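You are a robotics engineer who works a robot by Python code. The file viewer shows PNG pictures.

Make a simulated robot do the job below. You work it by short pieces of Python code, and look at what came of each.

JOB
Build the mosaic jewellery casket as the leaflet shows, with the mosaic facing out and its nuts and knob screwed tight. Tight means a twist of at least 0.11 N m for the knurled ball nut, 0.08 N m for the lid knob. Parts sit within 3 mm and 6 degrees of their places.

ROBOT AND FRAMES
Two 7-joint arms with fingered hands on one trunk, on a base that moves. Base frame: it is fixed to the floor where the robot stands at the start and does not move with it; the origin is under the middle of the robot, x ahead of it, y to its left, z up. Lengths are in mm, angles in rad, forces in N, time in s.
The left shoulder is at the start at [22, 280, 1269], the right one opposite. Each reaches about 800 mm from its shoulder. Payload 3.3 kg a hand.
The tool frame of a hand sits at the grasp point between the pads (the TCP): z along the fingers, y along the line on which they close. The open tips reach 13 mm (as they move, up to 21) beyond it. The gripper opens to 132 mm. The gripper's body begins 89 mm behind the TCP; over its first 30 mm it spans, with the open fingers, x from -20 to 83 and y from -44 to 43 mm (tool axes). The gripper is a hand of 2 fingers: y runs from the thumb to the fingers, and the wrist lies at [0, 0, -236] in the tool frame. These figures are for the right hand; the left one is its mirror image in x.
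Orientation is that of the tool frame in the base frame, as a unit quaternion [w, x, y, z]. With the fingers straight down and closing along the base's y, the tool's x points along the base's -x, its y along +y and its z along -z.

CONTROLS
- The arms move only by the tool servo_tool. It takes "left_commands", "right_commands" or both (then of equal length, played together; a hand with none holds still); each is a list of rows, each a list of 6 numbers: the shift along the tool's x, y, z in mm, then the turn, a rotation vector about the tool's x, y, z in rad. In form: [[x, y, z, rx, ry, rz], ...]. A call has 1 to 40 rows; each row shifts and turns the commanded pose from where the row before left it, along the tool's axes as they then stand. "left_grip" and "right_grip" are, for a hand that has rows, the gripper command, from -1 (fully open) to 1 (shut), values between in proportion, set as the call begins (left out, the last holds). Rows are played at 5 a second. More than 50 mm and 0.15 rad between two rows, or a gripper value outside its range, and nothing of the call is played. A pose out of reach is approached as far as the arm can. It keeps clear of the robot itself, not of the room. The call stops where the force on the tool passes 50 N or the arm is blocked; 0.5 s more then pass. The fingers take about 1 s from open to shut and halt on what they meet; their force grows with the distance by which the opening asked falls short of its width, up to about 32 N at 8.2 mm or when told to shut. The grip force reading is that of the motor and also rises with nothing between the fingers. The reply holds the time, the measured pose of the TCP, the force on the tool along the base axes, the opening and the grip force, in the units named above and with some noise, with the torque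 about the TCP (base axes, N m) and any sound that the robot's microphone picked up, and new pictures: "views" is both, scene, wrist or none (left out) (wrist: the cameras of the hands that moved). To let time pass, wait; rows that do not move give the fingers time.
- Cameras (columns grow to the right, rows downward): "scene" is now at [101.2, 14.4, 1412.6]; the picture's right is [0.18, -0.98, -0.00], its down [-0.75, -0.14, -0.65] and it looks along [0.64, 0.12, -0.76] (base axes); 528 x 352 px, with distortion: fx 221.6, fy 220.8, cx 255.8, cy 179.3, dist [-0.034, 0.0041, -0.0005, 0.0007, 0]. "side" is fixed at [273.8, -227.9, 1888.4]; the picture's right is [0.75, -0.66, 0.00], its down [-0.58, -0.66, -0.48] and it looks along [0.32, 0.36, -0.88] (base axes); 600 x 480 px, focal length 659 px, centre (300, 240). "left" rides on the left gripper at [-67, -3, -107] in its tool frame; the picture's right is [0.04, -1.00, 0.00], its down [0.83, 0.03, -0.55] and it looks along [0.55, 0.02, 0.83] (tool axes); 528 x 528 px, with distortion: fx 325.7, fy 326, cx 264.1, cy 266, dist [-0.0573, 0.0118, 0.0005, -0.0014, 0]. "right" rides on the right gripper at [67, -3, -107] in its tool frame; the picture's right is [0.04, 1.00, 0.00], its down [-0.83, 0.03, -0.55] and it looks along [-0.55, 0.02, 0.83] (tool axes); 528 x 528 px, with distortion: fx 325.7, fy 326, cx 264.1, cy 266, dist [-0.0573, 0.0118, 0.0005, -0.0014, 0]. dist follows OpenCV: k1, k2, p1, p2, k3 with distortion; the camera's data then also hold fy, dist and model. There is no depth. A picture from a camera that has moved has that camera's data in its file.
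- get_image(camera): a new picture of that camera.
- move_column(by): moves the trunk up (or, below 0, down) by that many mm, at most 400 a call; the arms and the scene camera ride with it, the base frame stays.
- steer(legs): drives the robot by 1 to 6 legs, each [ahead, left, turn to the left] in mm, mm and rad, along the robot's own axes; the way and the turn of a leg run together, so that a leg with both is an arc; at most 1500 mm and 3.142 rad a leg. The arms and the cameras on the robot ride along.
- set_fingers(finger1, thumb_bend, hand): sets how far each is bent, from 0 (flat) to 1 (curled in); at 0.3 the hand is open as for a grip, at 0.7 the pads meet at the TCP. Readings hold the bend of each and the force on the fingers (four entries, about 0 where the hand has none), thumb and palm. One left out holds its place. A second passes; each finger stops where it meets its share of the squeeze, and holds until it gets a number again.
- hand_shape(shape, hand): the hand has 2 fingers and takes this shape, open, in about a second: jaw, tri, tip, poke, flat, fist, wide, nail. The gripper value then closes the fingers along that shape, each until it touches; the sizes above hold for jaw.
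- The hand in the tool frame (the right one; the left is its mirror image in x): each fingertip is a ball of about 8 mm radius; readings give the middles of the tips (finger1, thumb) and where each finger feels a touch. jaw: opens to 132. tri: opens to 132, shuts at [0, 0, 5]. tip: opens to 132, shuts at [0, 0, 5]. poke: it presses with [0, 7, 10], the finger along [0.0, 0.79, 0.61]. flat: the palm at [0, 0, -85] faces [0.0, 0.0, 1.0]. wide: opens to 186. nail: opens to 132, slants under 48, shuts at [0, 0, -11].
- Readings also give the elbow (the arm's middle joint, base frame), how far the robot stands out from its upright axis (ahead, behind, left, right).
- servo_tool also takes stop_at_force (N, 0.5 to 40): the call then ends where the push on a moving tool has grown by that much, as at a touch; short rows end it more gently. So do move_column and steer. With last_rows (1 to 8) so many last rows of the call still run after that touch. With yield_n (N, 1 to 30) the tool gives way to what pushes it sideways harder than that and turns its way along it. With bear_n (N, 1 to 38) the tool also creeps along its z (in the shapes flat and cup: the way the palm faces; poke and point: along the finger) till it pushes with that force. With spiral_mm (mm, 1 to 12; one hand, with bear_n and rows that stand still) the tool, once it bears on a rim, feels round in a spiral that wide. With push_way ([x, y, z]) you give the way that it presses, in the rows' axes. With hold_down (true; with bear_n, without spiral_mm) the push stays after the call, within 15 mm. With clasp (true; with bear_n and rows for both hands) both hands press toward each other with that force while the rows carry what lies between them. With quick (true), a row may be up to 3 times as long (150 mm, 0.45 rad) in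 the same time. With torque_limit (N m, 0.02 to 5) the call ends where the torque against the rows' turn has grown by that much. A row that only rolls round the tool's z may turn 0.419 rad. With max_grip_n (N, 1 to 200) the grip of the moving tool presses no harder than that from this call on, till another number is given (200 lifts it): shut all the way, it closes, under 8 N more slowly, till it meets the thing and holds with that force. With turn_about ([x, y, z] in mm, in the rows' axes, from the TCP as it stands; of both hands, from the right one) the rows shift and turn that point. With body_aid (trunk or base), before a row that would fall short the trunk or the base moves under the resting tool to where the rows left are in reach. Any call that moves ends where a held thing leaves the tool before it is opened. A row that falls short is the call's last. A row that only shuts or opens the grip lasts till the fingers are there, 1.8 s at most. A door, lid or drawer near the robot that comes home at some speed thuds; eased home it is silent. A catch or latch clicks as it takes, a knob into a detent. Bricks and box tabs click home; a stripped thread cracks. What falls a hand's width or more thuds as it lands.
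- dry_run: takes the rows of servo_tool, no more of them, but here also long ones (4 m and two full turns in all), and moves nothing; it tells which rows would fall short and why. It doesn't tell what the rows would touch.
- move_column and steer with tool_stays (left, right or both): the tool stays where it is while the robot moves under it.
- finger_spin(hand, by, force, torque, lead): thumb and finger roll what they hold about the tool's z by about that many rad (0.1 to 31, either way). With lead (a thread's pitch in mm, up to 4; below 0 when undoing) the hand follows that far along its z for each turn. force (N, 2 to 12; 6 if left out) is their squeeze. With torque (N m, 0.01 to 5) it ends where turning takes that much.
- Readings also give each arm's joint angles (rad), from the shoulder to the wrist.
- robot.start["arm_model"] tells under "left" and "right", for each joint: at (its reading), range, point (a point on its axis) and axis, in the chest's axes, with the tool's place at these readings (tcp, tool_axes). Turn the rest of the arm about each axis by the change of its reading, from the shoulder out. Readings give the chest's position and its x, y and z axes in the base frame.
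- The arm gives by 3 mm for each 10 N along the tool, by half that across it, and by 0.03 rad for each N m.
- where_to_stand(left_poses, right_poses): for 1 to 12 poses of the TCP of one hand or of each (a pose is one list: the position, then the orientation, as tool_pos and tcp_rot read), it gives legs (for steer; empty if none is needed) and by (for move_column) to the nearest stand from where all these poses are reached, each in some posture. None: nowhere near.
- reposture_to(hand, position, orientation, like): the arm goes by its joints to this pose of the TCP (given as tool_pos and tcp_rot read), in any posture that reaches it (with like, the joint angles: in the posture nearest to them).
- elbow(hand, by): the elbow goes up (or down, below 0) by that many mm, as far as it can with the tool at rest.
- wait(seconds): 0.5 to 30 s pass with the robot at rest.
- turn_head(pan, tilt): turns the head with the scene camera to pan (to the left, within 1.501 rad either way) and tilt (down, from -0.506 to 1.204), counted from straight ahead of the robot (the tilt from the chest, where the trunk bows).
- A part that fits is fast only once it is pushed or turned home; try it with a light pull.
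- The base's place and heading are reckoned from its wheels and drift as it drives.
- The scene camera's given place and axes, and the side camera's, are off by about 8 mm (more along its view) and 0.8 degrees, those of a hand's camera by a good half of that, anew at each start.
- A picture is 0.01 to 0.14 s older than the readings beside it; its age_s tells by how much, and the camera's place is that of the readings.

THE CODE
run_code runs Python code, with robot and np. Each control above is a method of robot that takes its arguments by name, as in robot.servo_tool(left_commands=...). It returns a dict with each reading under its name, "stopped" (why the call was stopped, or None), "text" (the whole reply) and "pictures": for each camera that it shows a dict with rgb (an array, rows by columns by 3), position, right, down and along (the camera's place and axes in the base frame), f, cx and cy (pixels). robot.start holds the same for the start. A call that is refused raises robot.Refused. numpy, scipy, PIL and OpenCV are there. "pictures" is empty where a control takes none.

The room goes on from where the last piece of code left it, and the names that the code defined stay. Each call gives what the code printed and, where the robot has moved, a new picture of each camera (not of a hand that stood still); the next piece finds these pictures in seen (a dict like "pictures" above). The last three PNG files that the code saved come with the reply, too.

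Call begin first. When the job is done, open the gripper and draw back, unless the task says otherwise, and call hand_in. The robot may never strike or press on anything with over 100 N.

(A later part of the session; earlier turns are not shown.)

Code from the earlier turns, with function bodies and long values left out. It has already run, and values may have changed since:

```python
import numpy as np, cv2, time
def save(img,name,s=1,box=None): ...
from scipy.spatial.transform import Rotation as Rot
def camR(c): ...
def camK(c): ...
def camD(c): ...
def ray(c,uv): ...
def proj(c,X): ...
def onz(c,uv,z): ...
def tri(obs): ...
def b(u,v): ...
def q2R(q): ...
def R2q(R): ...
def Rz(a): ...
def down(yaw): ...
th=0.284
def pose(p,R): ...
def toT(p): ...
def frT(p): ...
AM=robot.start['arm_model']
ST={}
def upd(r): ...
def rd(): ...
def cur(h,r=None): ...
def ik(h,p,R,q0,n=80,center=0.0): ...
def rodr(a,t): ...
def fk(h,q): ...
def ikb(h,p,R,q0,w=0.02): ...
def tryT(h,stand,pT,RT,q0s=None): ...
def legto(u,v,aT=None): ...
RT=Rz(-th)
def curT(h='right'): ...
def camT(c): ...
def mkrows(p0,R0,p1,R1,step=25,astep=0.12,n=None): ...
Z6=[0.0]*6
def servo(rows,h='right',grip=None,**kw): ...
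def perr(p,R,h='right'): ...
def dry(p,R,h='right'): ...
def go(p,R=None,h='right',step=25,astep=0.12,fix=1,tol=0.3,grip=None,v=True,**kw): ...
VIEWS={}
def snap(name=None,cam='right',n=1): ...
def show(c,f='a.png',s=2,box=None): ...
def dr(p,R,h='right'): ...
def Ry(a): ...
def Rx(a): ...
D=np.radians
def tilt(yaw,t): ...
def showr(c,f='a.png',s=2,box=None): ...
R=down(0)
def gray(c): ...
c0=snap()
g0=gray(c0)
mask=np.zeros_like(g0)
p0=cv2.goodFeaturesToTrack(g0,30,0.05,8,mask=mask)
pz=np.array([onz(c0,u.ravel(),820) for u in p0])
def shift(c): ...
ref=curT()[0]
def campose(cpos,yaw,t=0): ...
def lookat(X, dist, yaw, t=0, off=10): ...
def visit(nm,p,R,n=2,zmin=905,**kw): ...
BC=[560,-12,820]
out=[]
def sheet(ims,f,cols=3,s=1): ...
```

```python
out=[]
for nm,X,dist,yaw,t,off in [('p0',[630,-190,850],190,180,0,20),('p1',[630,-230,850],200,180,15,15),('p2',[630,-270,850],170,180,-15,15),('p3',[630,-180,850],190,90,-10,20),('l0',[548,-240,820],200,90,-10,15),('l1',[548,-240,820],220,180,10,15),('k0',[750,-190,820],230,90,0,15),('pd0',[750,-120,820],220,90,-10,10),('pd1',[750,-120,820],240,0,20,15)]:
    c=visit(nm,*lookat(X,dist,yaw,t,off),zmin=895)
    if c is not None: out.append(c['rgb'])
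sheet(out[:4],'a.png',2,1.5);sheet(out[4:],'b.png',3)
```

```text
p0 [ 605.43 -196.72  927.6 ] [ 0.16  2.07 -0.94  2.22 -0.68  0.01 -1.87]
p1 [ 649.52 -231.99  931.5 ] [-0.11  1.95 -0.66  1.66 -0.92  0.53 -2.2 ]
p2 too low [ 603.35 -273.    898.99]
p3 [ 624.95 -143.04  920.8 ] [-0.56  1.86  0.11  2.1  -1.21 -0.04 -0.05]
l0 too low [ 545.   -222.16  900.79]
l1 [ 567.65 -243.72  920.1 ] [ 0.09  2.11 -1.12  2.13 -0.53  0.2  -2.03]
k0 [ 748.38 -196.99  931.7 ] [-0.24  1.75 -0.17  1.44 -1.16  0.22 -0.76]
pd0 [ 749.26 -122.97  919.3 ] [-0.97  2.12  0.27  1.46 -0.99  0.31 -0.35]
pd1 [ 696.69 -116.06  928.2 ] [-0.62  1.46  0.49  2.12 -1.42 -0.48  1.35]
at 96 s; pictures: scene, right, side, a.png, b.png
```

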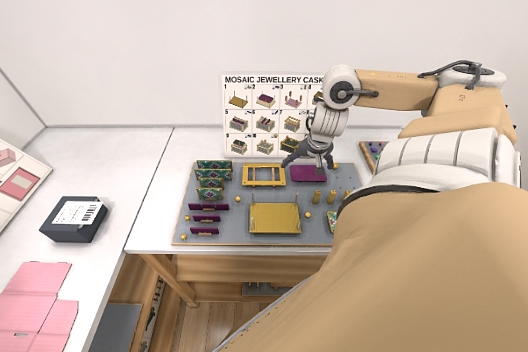

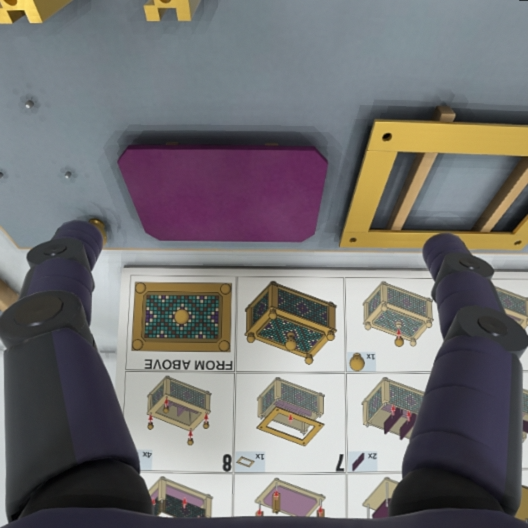

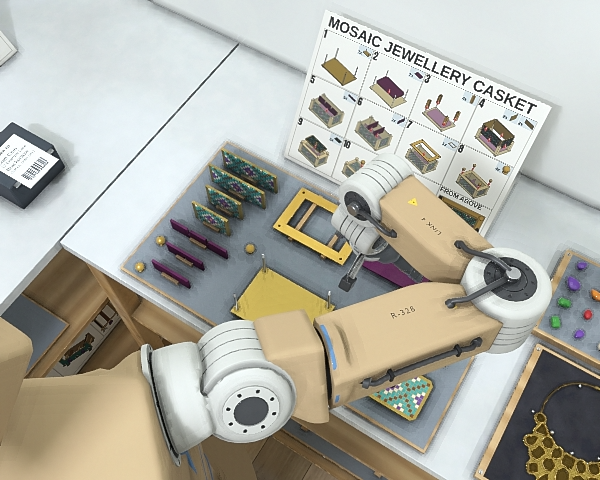

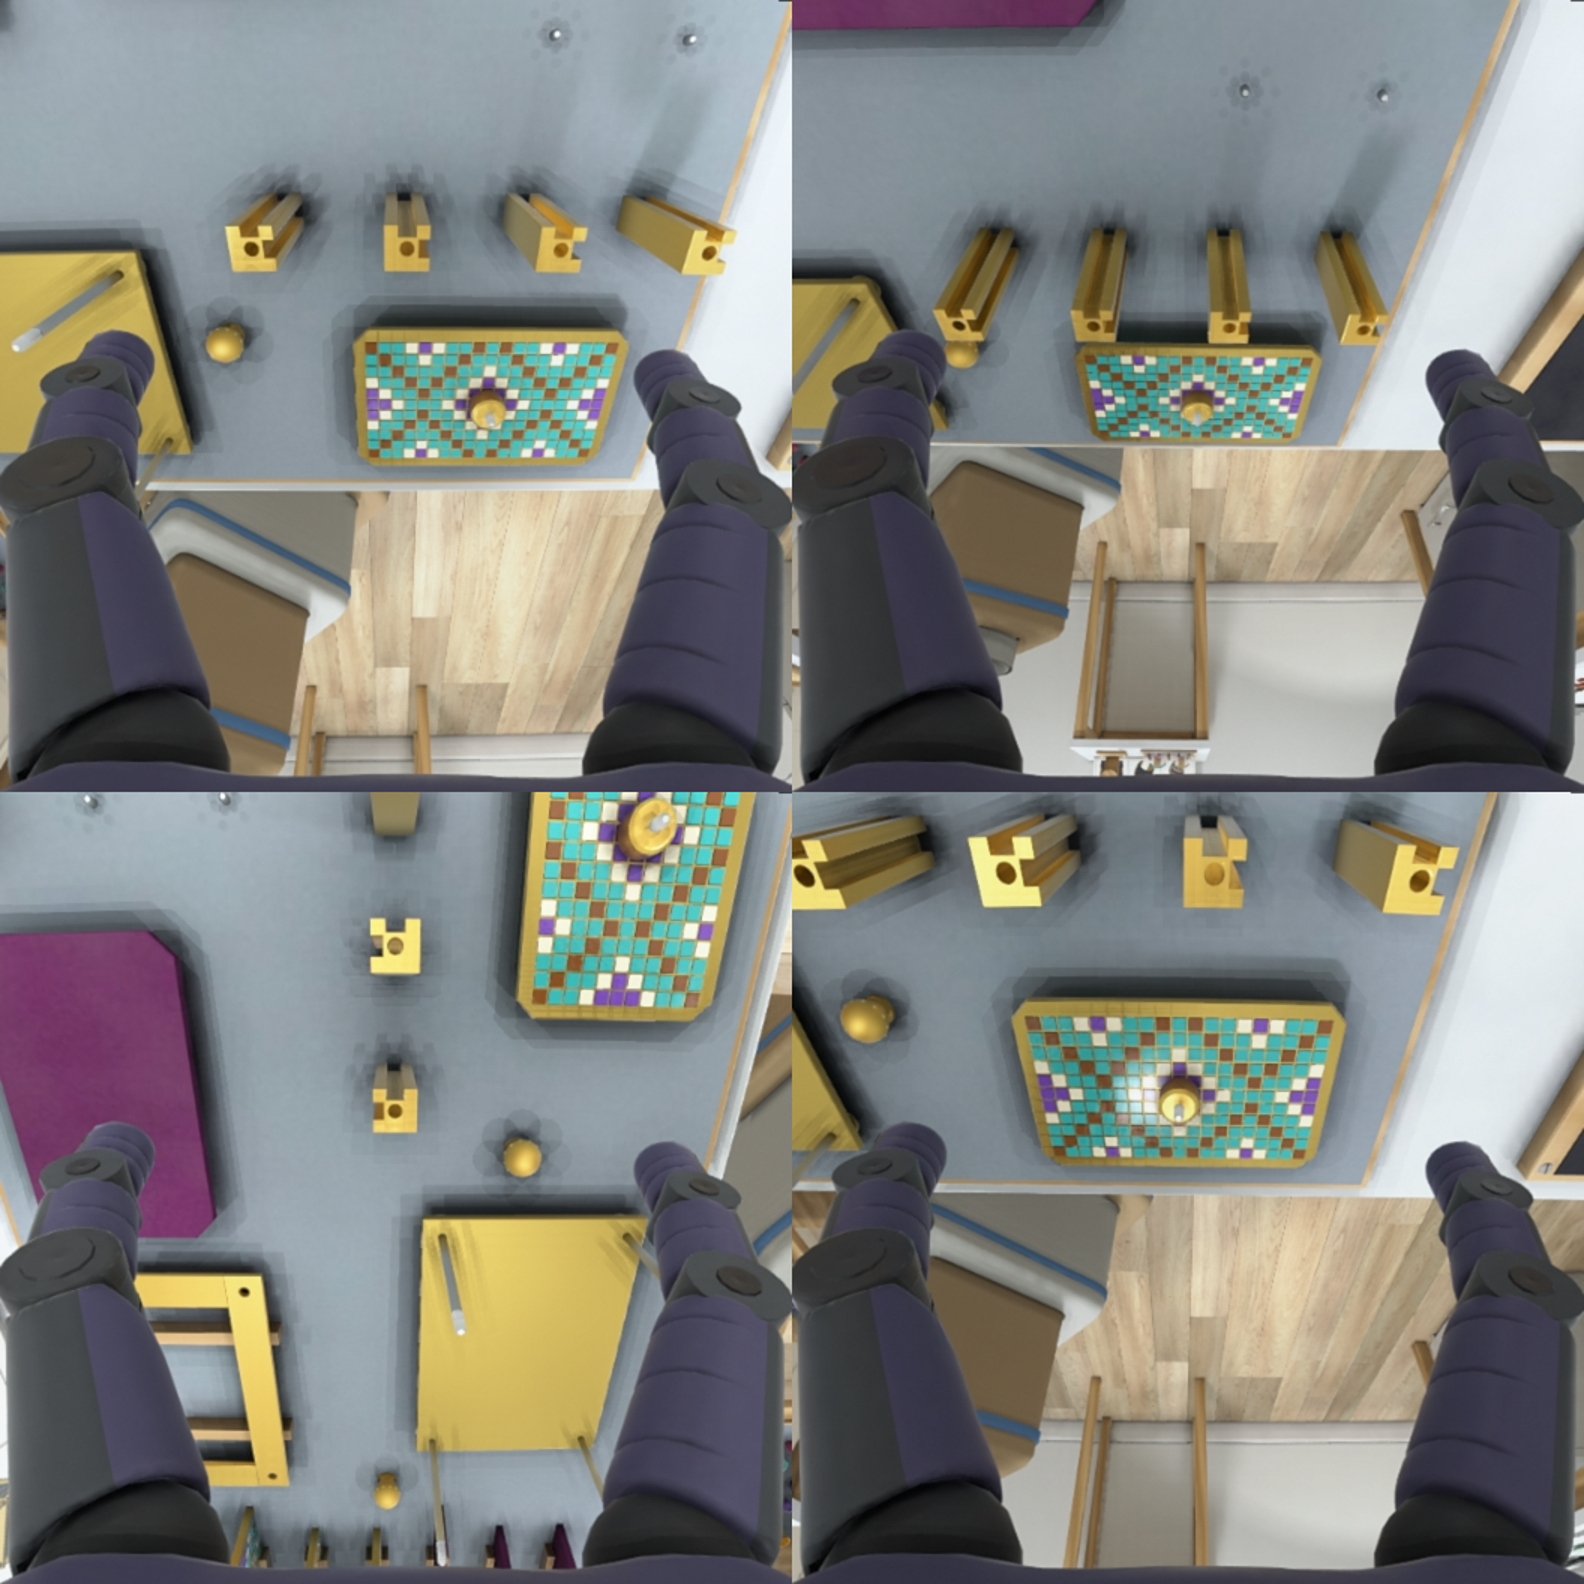

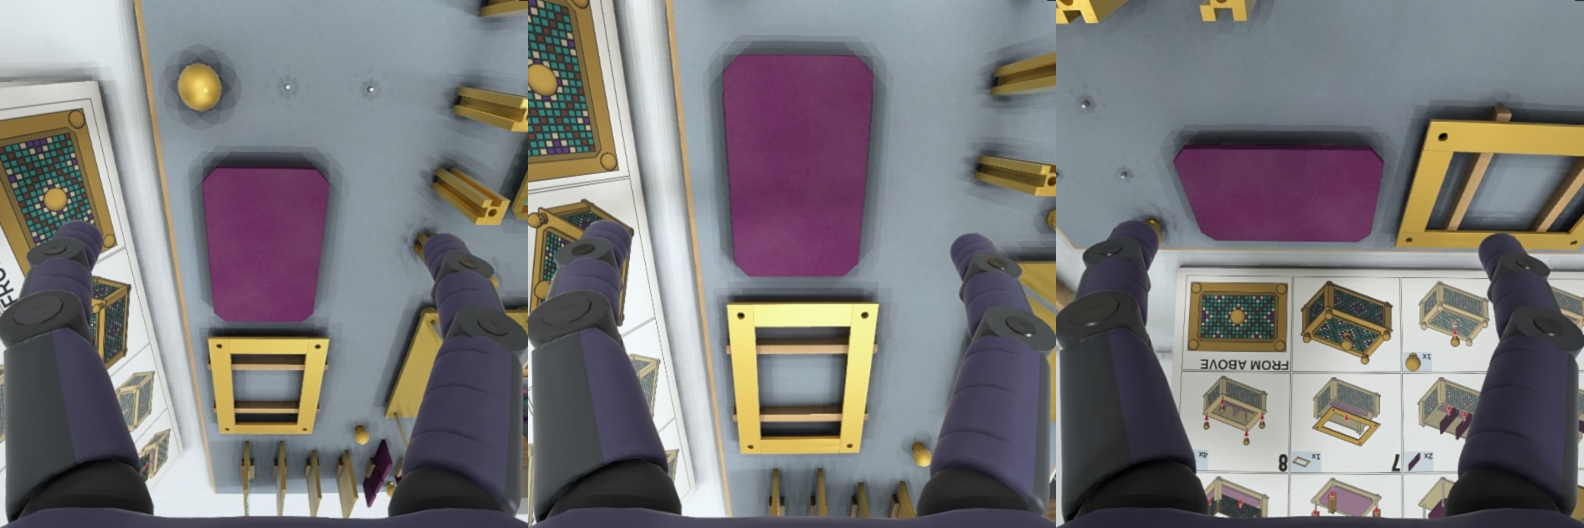

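```python
def chestT():
    return RT@np.array(ST['chest position'],float),RT@np.array(ST['chest axes'],float).T
def myik(p,R,q0,h='right'):
    pc,Rc=chestT(); q,e,pts=ikb(h,Rc.T@(np.array(p,float)-pc),Rc.T@R,q0)
    rg=np.array(AM[h]['range']);return q,round(e,1),round(float(np.minimum(q-rg[:,0],rg[:,1]-q).min()),2),Rc@pts[3]+pc
def repost(p,R,like,h='right'):
    r=upd(robot.reposture_to(hand=h,position=[float(x) for x in frT(p)],orientation=R2q(Rz(th)@R),like=[float(x) for x in like]))
    print('repost',r['stopped'],curT(h)[0],np.array(ST[h+'_joint angles'])); return r
print(myik(*curT(),ST['right_joint angles']))
go([660,-20,1020],down(D(30)))
B1=[1.9,0.9,-2.1,1.7,-1.2,0.2,1.2]
o=myik([660,40,1020],down(D(30)),B1);print(o)
print(dry([650,170,950],down(D(30)))['text'])
```

```text
(array([-0.61,  1.5 ,  0.45,  2.11, -1.38, -0.48,  1.37]), np.float64(0.3), 0.08, array([ 565.76, -311.51, 1247.77]))
at [ 661.27  -17.9  1019.7 ] err [-1.27 -2.1   0.3 ] [ 1. -6. -2.] q [-0.59  2.11  0.43  1.92 -1.19  0.33  1.06]
(array([ 2.22,  0.95, -2.31,  1.76, -1.31,  0.31,  1.09]), np.float64(0.1), 0.16, array([ 603.62, -153.88, 1363.46]))
right hand would fall short: row 5 (row 5: joint 1, 2 at its end (1 is at the shoulder); short by 30.0 mm and 0.0 rad; another posture of the arm reaches the last pose; with body_aid the robot looks for a place from which the rows are in reach)
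right fingertips at the last pose, as now bent (base frame): [[523.0, 396.0, 945.0], [629.0, 294.0, 945.0]]
at 99 s; pictures: scene, right, side
```

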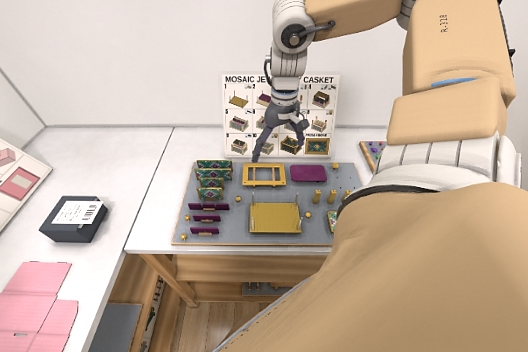

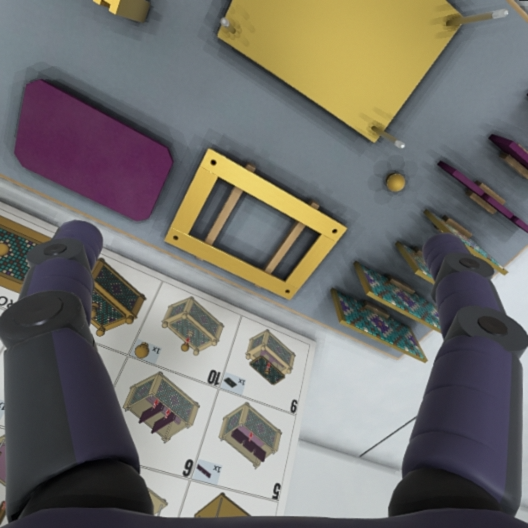

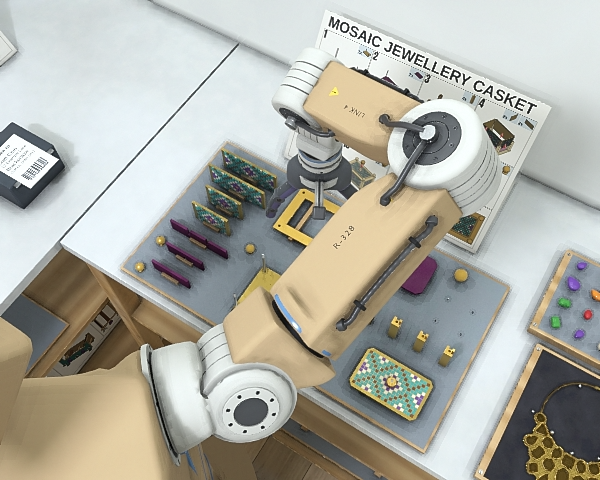

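```python
go([600,0,1040],down(D(30)),fix=0)
def simpath(q0,q1,h='right'):
    pc,Rc=chestT()
    for s in np.linspace(0,1,9):
        p,R,pts,_=fk(h,np.array(q0)*(1-s)+np.array(q1)*s); print((Rc@p+pc).round(),(Rc@R)[:,2].round(2),(Rc@pts[3]+pc).round())
o=myik([600,60,1020],down(D(30)),B1);print(o)
simpath(ST['right_joint angles'],o[0])
```

```text
at [ 599.88   -0.19 1041.8 ] err [ 0.12  0.19 -1.8 ] [ 3.  8. -1.] q [-0.53  2.16  0.53  2.19 -1.2   0.34  1.36]
(array([ 2.21,  0.89, -2.25,  1.98, -1.27,  0.29,  1.37]), np.float64(0.1), 0.2, array([ 599.6 , -139.66, 1372.44]))
[ 596.   -5. 1042.] [ 0.01 -0.   -1.  ] [ 578. -202. 1404.]
[ 621.  -46. 1042.] [-0.01  0.08 -1.  ] [ 564. -265. 1386.]
[ 615.  -58. 1021.] [-0.08  0.2  -0.98] [ 557. -305. 1345.]
[591. -37. 995.] [-0.19  0.3  -0.94] [ 561. -314. 1296.]
[559.   4. 978.] [-0.3   0.35 -0.89] [ 576. -293. 1258.]
[531.  45. 972.] [-0.37  0.32 -0.87] [ 596. -252. 1244.]
[520.  70. 975.] [-0.36  0.23 -0.9 ] [ 612. -204. 1262.]
[542.  75. 987.] [-0.23  0.11 -0.97] [ 615. -163. 1307.]
[ 600.   60. 1020.] [-0.  0. -1.] [ 600. -140. 1372.]
at 100 s; pictures: scene, right, side
```

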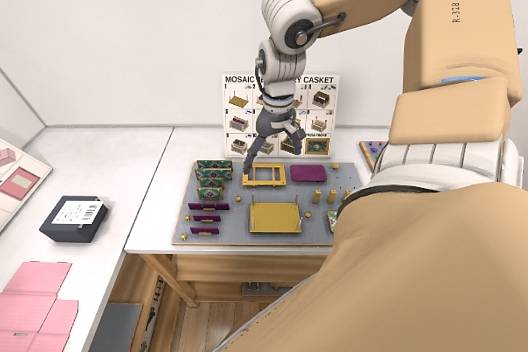

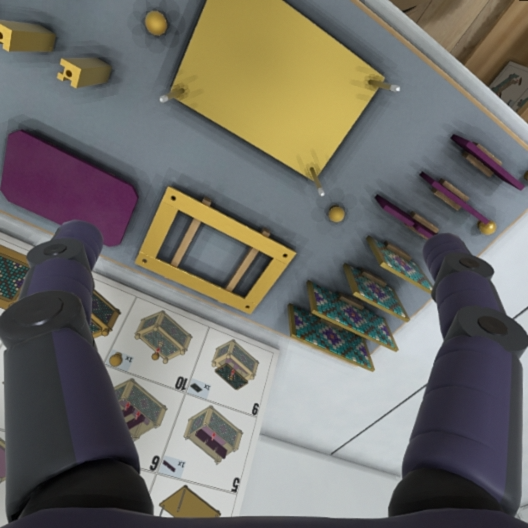

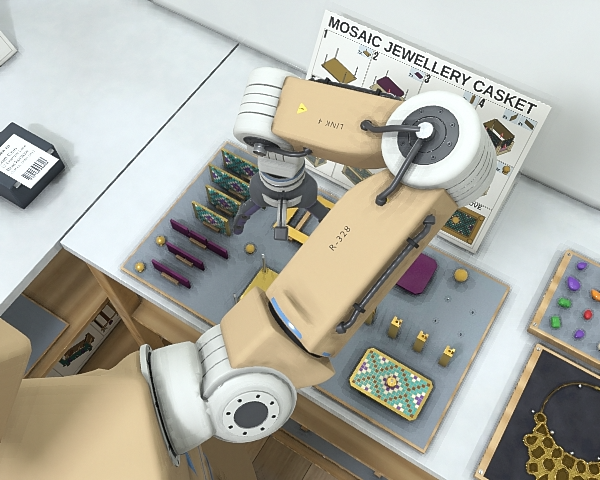

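```python
repost([600,60,1020],down(D(30)),o[0])
out=[]
for nm,X,dist,yaw,t,off in [('f0',[750,35,820],230,0,0,15),('f1',[750,35,820],230,90,0,15),('w0',[670,195,840],220,90,0,20),('w1',[740,200,840],230,90,5,15),('w2',[670,205,840],210,0,20,10),('d0',[550,200,820],210,90,0,20),('d1',[550,205,820],230,0,20,15),('d2',[550,205,820],230,180,-5,15),('w3',[690,205,840],250,160,-10,15)]:
    c=visit(nm,*lookat(X,dist,yaw,t,off),zmin=895)
    if c is not None: out.append(c['rgb'])
sheet(out[:4],'a.png',2,1.5);sheet(out[4:8],'b.png',2,1.5)
if len(out)>8: sheet(out[8:],'c.png',1,1.5)
```

```text
repost None [ 599.36   60.48 1019.9 ] [ 2.19  0.91 -2.2   2.   -1.31  0.28  1.38]
f0 [743.82  38.63 931.7 ] [ 1.84  0.89 -2.24  1.25 -1.18  0.29  1.26]
f1 [747.59  28.36 930.4 ] [ 1.87  0.9  -2.27  1.25 -1.17  0.31 -0.33]
w0 [666.83 212.78 946.  ] [ 1.76  0.35 -2.16  0.9  -1.24  0.45 -0.09]
w1 [736.33 182.49 951.9 ] [ 1.74  0.45 -2.24  0.76 -1.13  0.54 -0.28]
w2 [626.22 207.13 915.7 ] [ 1.66  0.38 -2.02  1.45 -1.29 -0.2   1.98]
d0 [545.99 217.42 916.9 ] [ 1.77  0.34 -2.15  1.47 -1.07  0.22  0.46]
d1 [507.68 210.38 922.4 ] [ 1.78  0.12 -2.11  1.74 -1.31 -0.1   2.49]
d2 [545.52 199.75 931.2 ] [ 1.87  0.35 -2.22  1.66 -1.05  0.14 -0.96]
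w3 [679.07 208.68 971.  ] [ 1.85  0.3  -2.31  1.07 -1.18  0.36 -1.13]
at 136 s; pictures: scene, right, side, a.png, b.png, c.png
```

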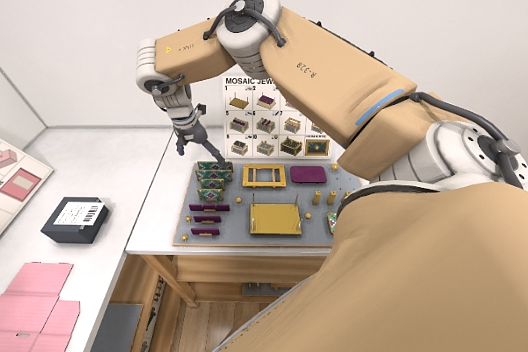

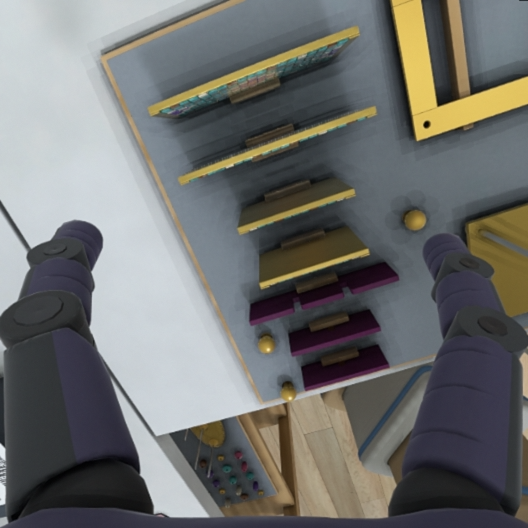

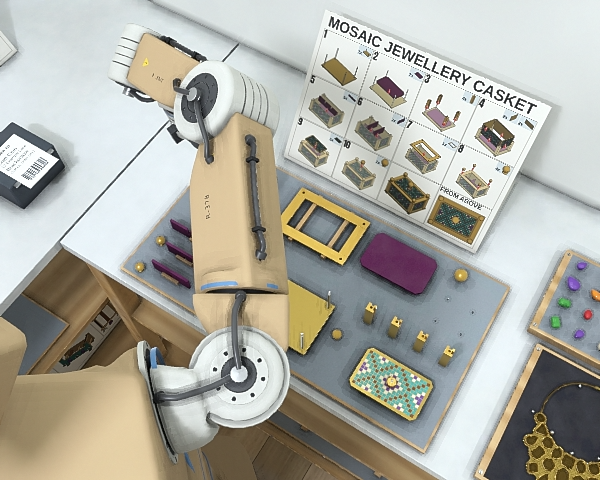

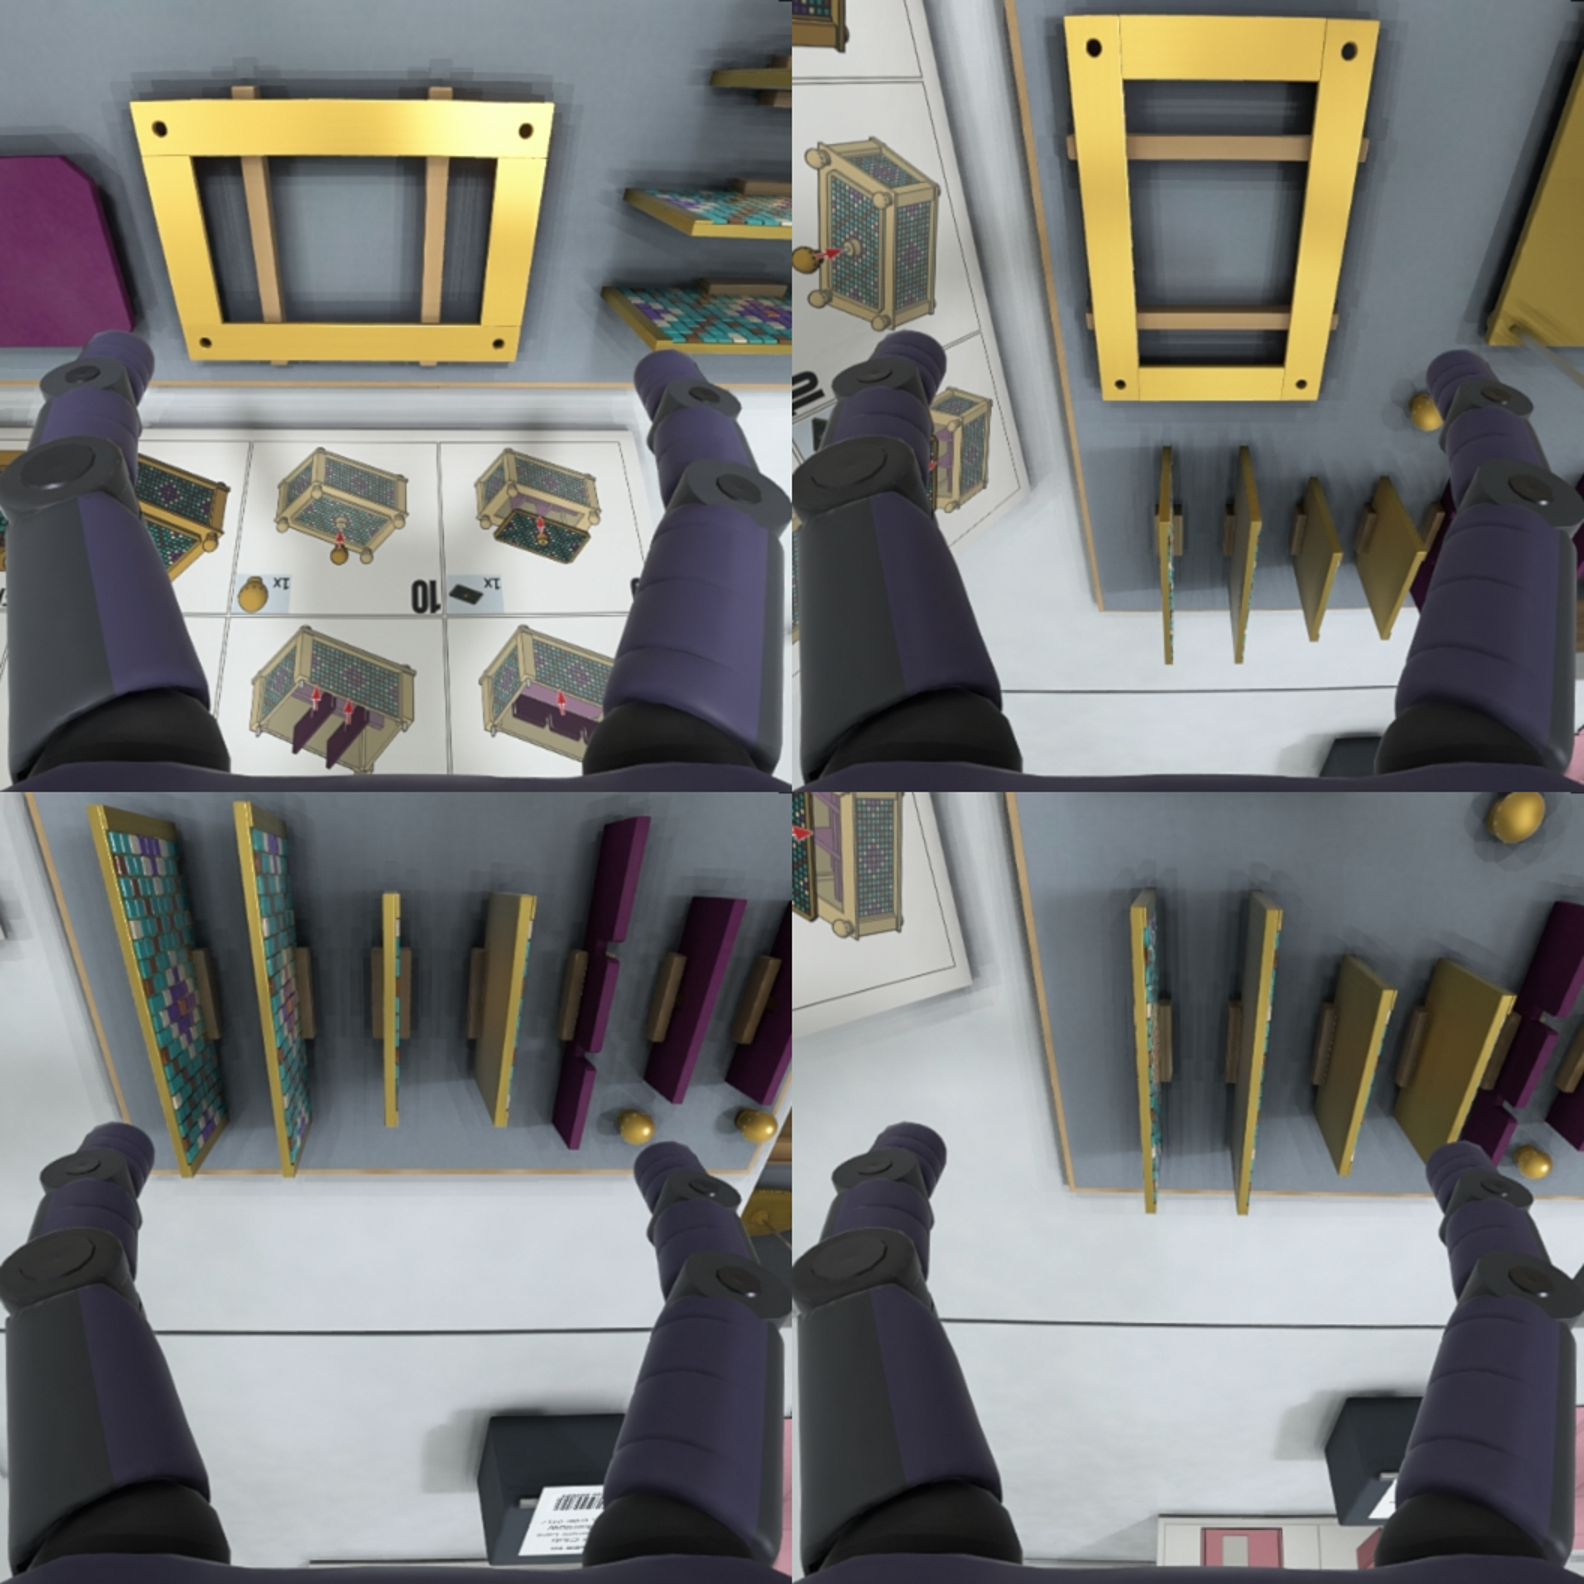

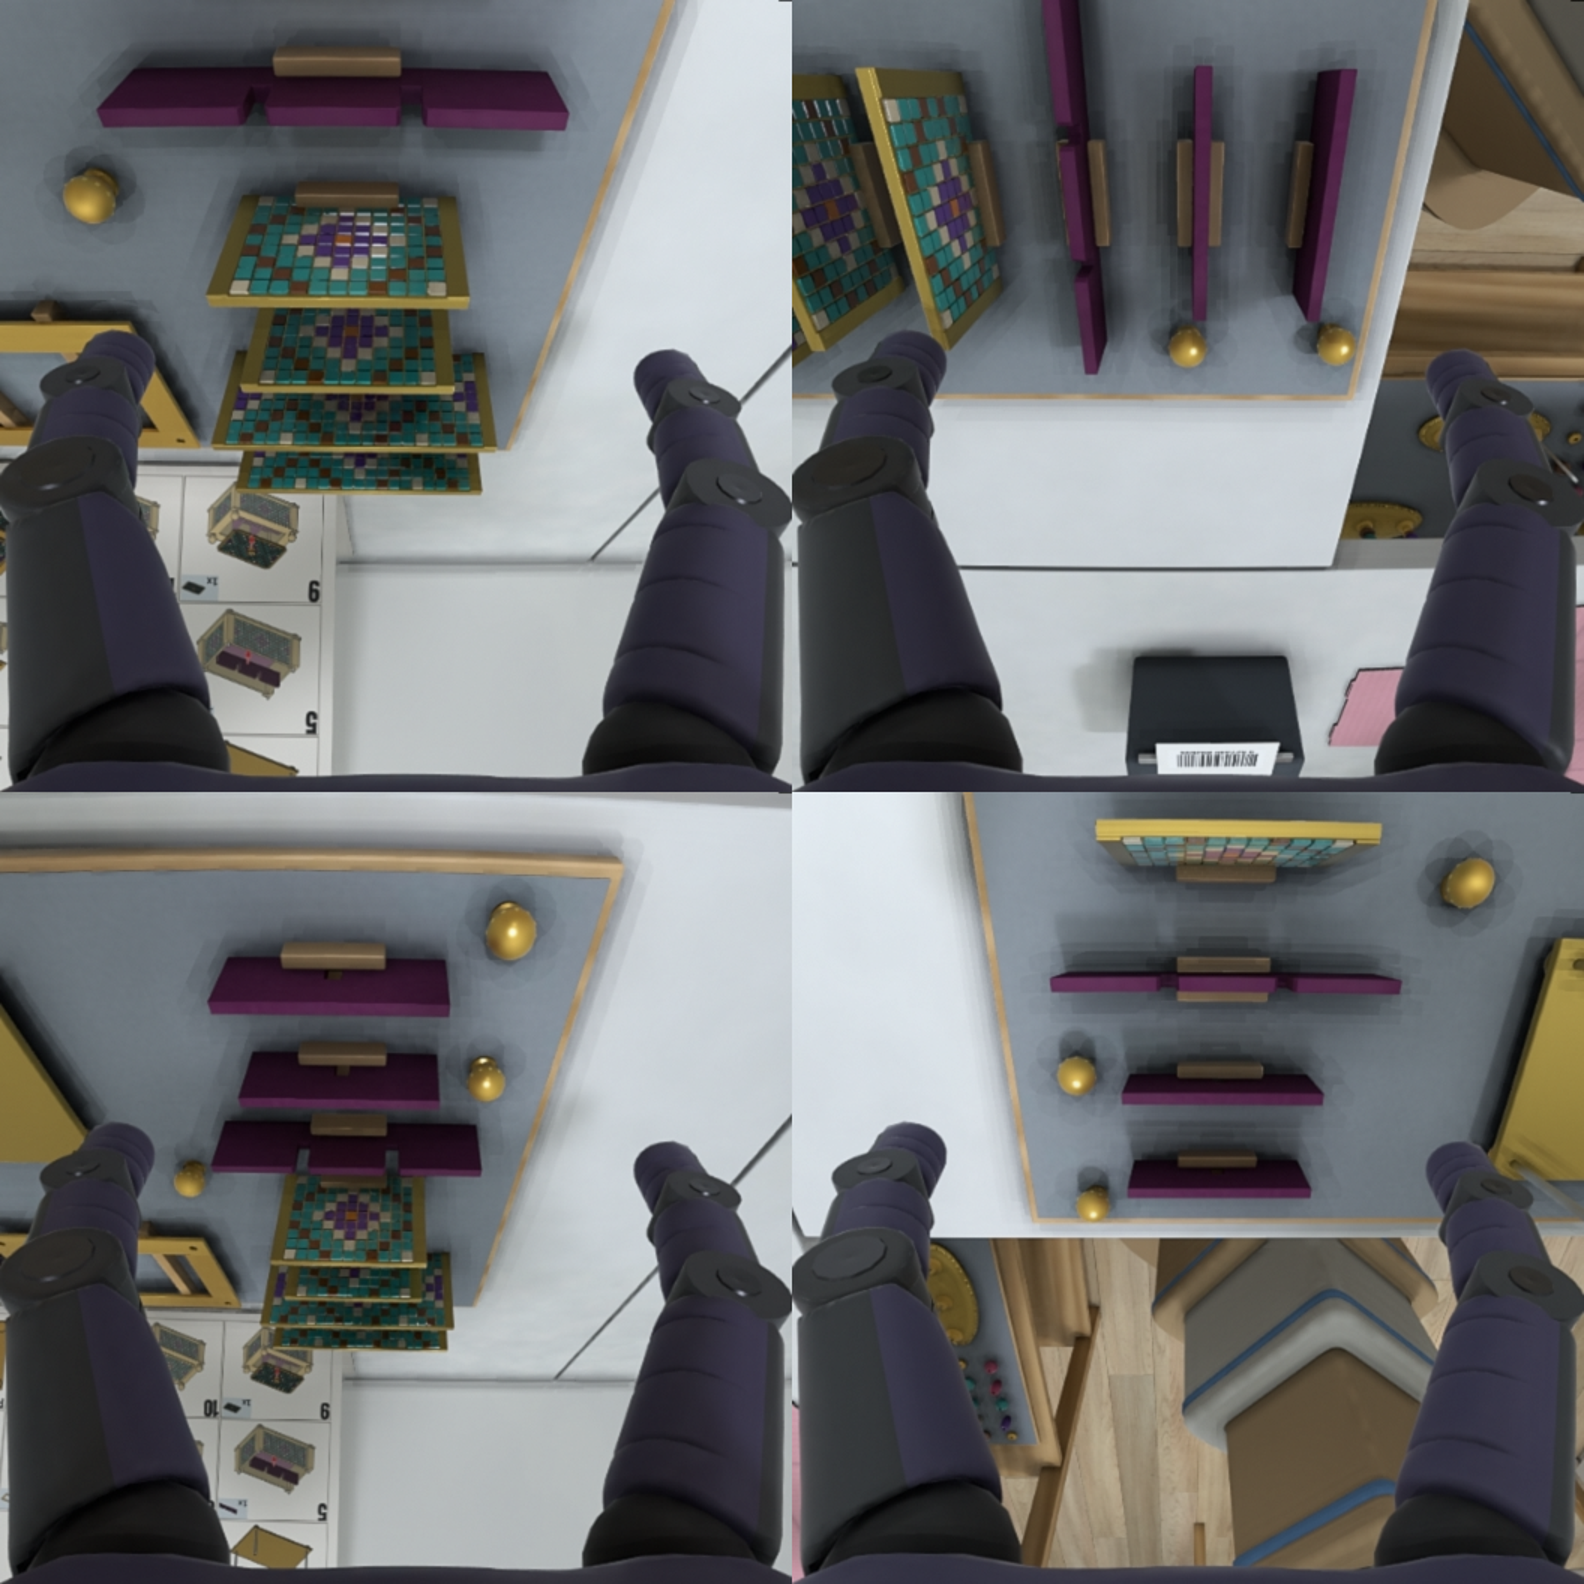

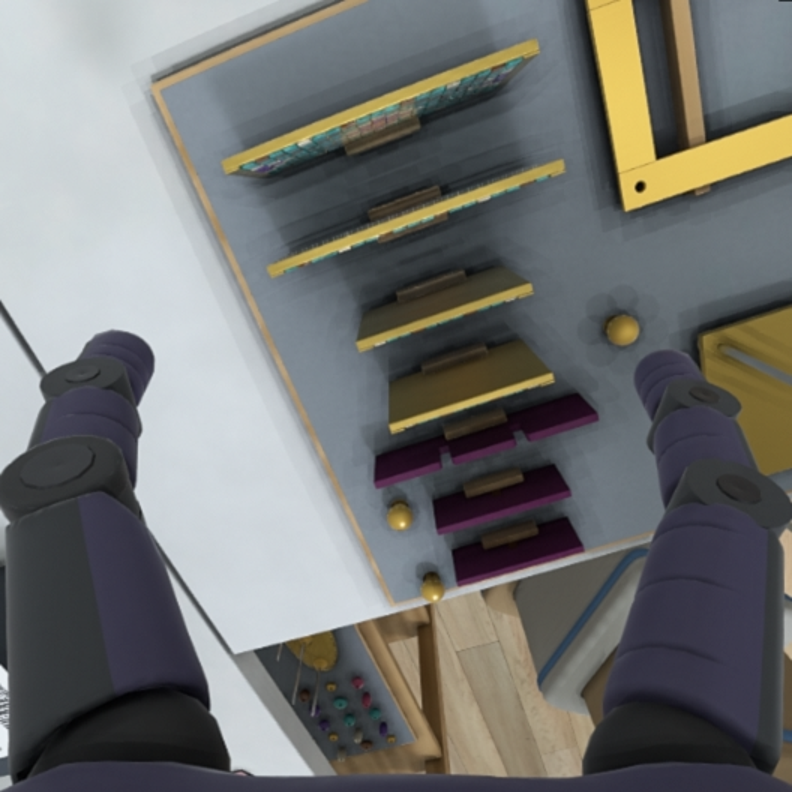

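```python
A=[];RR=[]
for k,c in VIEWS.items():
    A.append(c['tR'].T@(c['position']-c['tp'])); RR.append(c['tR'].T@camR(c))
A=np.array(A);print(A.mean(0),A.std(0))
Rm=Rot.from_matrix(RR).mean();print(Rm.as_matrix().round(4),(Rm.inv()*Rot.from_matrix(RR)).as_rotvec().std(0)*1000)
V=VIEWS
def T_(*o): 
    X,e=tri([(V[n],(u,v)) for n,u,v in o]); return X,e
print('FR',T_(('cal0',120,118),('cal4',359,599-528),('cal7',368,272),('cal9',281,843-528)))
print('FL',T_(('cal0',375,121),('cal4',334,819-528),('cal7',168,271),('cal9',124,721-528)))
print('BL',T_(('cal0',352,269),('cal4',193,819-528),('cal7',146,133),('cal9',230,596-528)))
print('BR',T_(('cal0',146,268),('cal4',168,598-528),('cal7',385,135),('cal9',384,767-528)))
print('rodFR',T_(('cal0',87,165),('cal4',377,632-528),('cal7',374,320),('cal9',284,897-528)))
print('rodBL',T_(('cal0',362,319),('cal4',192,875-528),('cal7',124,182),('cal9',217,634-528)))
print('rodBR',T_(('cal0',130,318),('cal4',152,631-528),('cal7',409,184),('cal9',400,823-528)))
f=lambda x,y,ox=0,oy=0:((x-ox)/1.5,(y-oy)/1.5)
print('post1',T_(('p0',*f(251,248)),('p1',*f(959,325,792)),('p3',*f(395,1111,0,792))))
print('post2',T_(('p0',*f(407,248)),('p1',*f(1094,326,792)),('p3',*f(395,945,0,792)),('l1',*f(1005,873,792,792))))
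print('post3',T_(('p0',*f(562,250)),('p1',*f(1229,328,792)),('l1',*f(1213,874,792,792))))
print('post4',T_(('p0',*f(709,253)),('p1',*f(1364,330,792)),('l1',*f(1419,881,792,792))))
print('frameFR',T_(('f0',*f(131,102)),('f1',*f(1380,20,792)),('pd0',879-528,304),('cal0',201,340)))
print('frameBL',T_(('f0',*f(516,361)),('f1',*f(1103,400,792)),('pd0',741-528,453),('cal0',356,409)))
print('pad',T_(('pd0',859-528,56),('k0',317,168),('pd1',1185-1056,149)),T_(('pd0',750-528,276),('k0',228,322),('pd1',1357-1056,241)))
print('matFL',T_(('d1',*f(622,862,0,792)),('d0',*f(1357,400,792)),('d2',*f(1032,1222,792,792))))
print('nut1',T_(('d1',*f(511,934,0,792)),('d0',*f(1335,345,792)),('d2',*f(1093,1205,792,792))))
print('nut2',T_(('d1',*f(486,1082,0,792)),('d0',*f(1187,348,792)),('d2',*f(1077,1076,792,792))))
print('pan4',T_(('w2',*f(208,305)),('w0',*f(521,895,0,792)),('w1',*f(1504,995,792,792))))
print('pan1',T_(('w3',*f(538,41)),('w0',*f(88,806,0,792)),('w1',*f(1131,907,792,792))))
print('ldiv',T_(('w2',*f(101,128)),('d2',*f(1400,981,792,792)),('w0',*f(637,817,0,792))))
```

```text
[  66.67   -2.93 -107.01] [0.68 0.78 0.74]
[[ 0.04 -0.83 -0.55]
 [ 1.    0.03  0.02]
 [ 0.   -0.55  0.83]] [1.58 1.43 1.33]
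FR (array([507.91, -96.99, 837.79]), [1.84, 2.03, 4.93, 1.54])
FL (array([501.22,  56.72, 837.55]), [1.75, 3.51, 0.88, 1.62])
BL (array([607.4 ,  59.16, 840.77]), [1.78, 1.82, 1.27, 0.56])
BR (array([611.86, -91.62, 839.44]), [3.18, 0.48, 1.43, 1.37])
rodFR (array([515.51, -86.32, 903.05]), [0.39, 0.63, 0.46, 0.26])
rodBL (array([598.45,  50.67, 904.81]), [0.39, 1.22, 0.67, 0.77])
rodBR (array([603.2 , -82.88, 904.  ]), [0.72, 0.48, 0.22, 0.72])
post1 (array([ 626.34, -151.59,  884.51]), [0.84, 0.35, 0.53])
post2 (array([ 628.  , -199.87,  884.77]), [0.84, 0.32, 0.58, 0.22])
post3 (array([ 630.01, -247.32,  885.64]), [0.43, 0.33, 0.4])
post4 (array([ 631.36, -295.06,  884.91]), [0.53, 0.81, 0.55])
frameFR (array([685.93, -58.6 , 841.78]), [0.13, 0.59, 0.49, 0.87])
frameBL (array([784.76,  96.63, 840.95]), [2.22, 1.87, 0.27, 4.09])
pad (array([ 715.17, -203.31,  832.62]), [2.77, 0.67, 2.26]) (array([771.69, -87.16, 854.5 ]), [3.51, 0.8, 3.24])
matFL (array([462.94, 279.07, 826.48]), [0.7, 0.9, 1.05])
nut1 (array([482.8 , 244.47, 838.74]), [0.63, 0.8, 0.47])
nut2 (array([545.93, 247.89, 839.08]), [0.56, 0.34, 0.3])
pan4 (array([630.37, 149.68, 883.71]), [0.36, 0.69, 0.72])
pan1 (array([757.21, 131.1 , 882.27]), [0.09, 0.53, 0.45])
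ldiv (array([589.84, 124.88, 857.46]), [0.95, 0.83, 0.12])
at 136 s; pictures: none, as the robot has not moved
```

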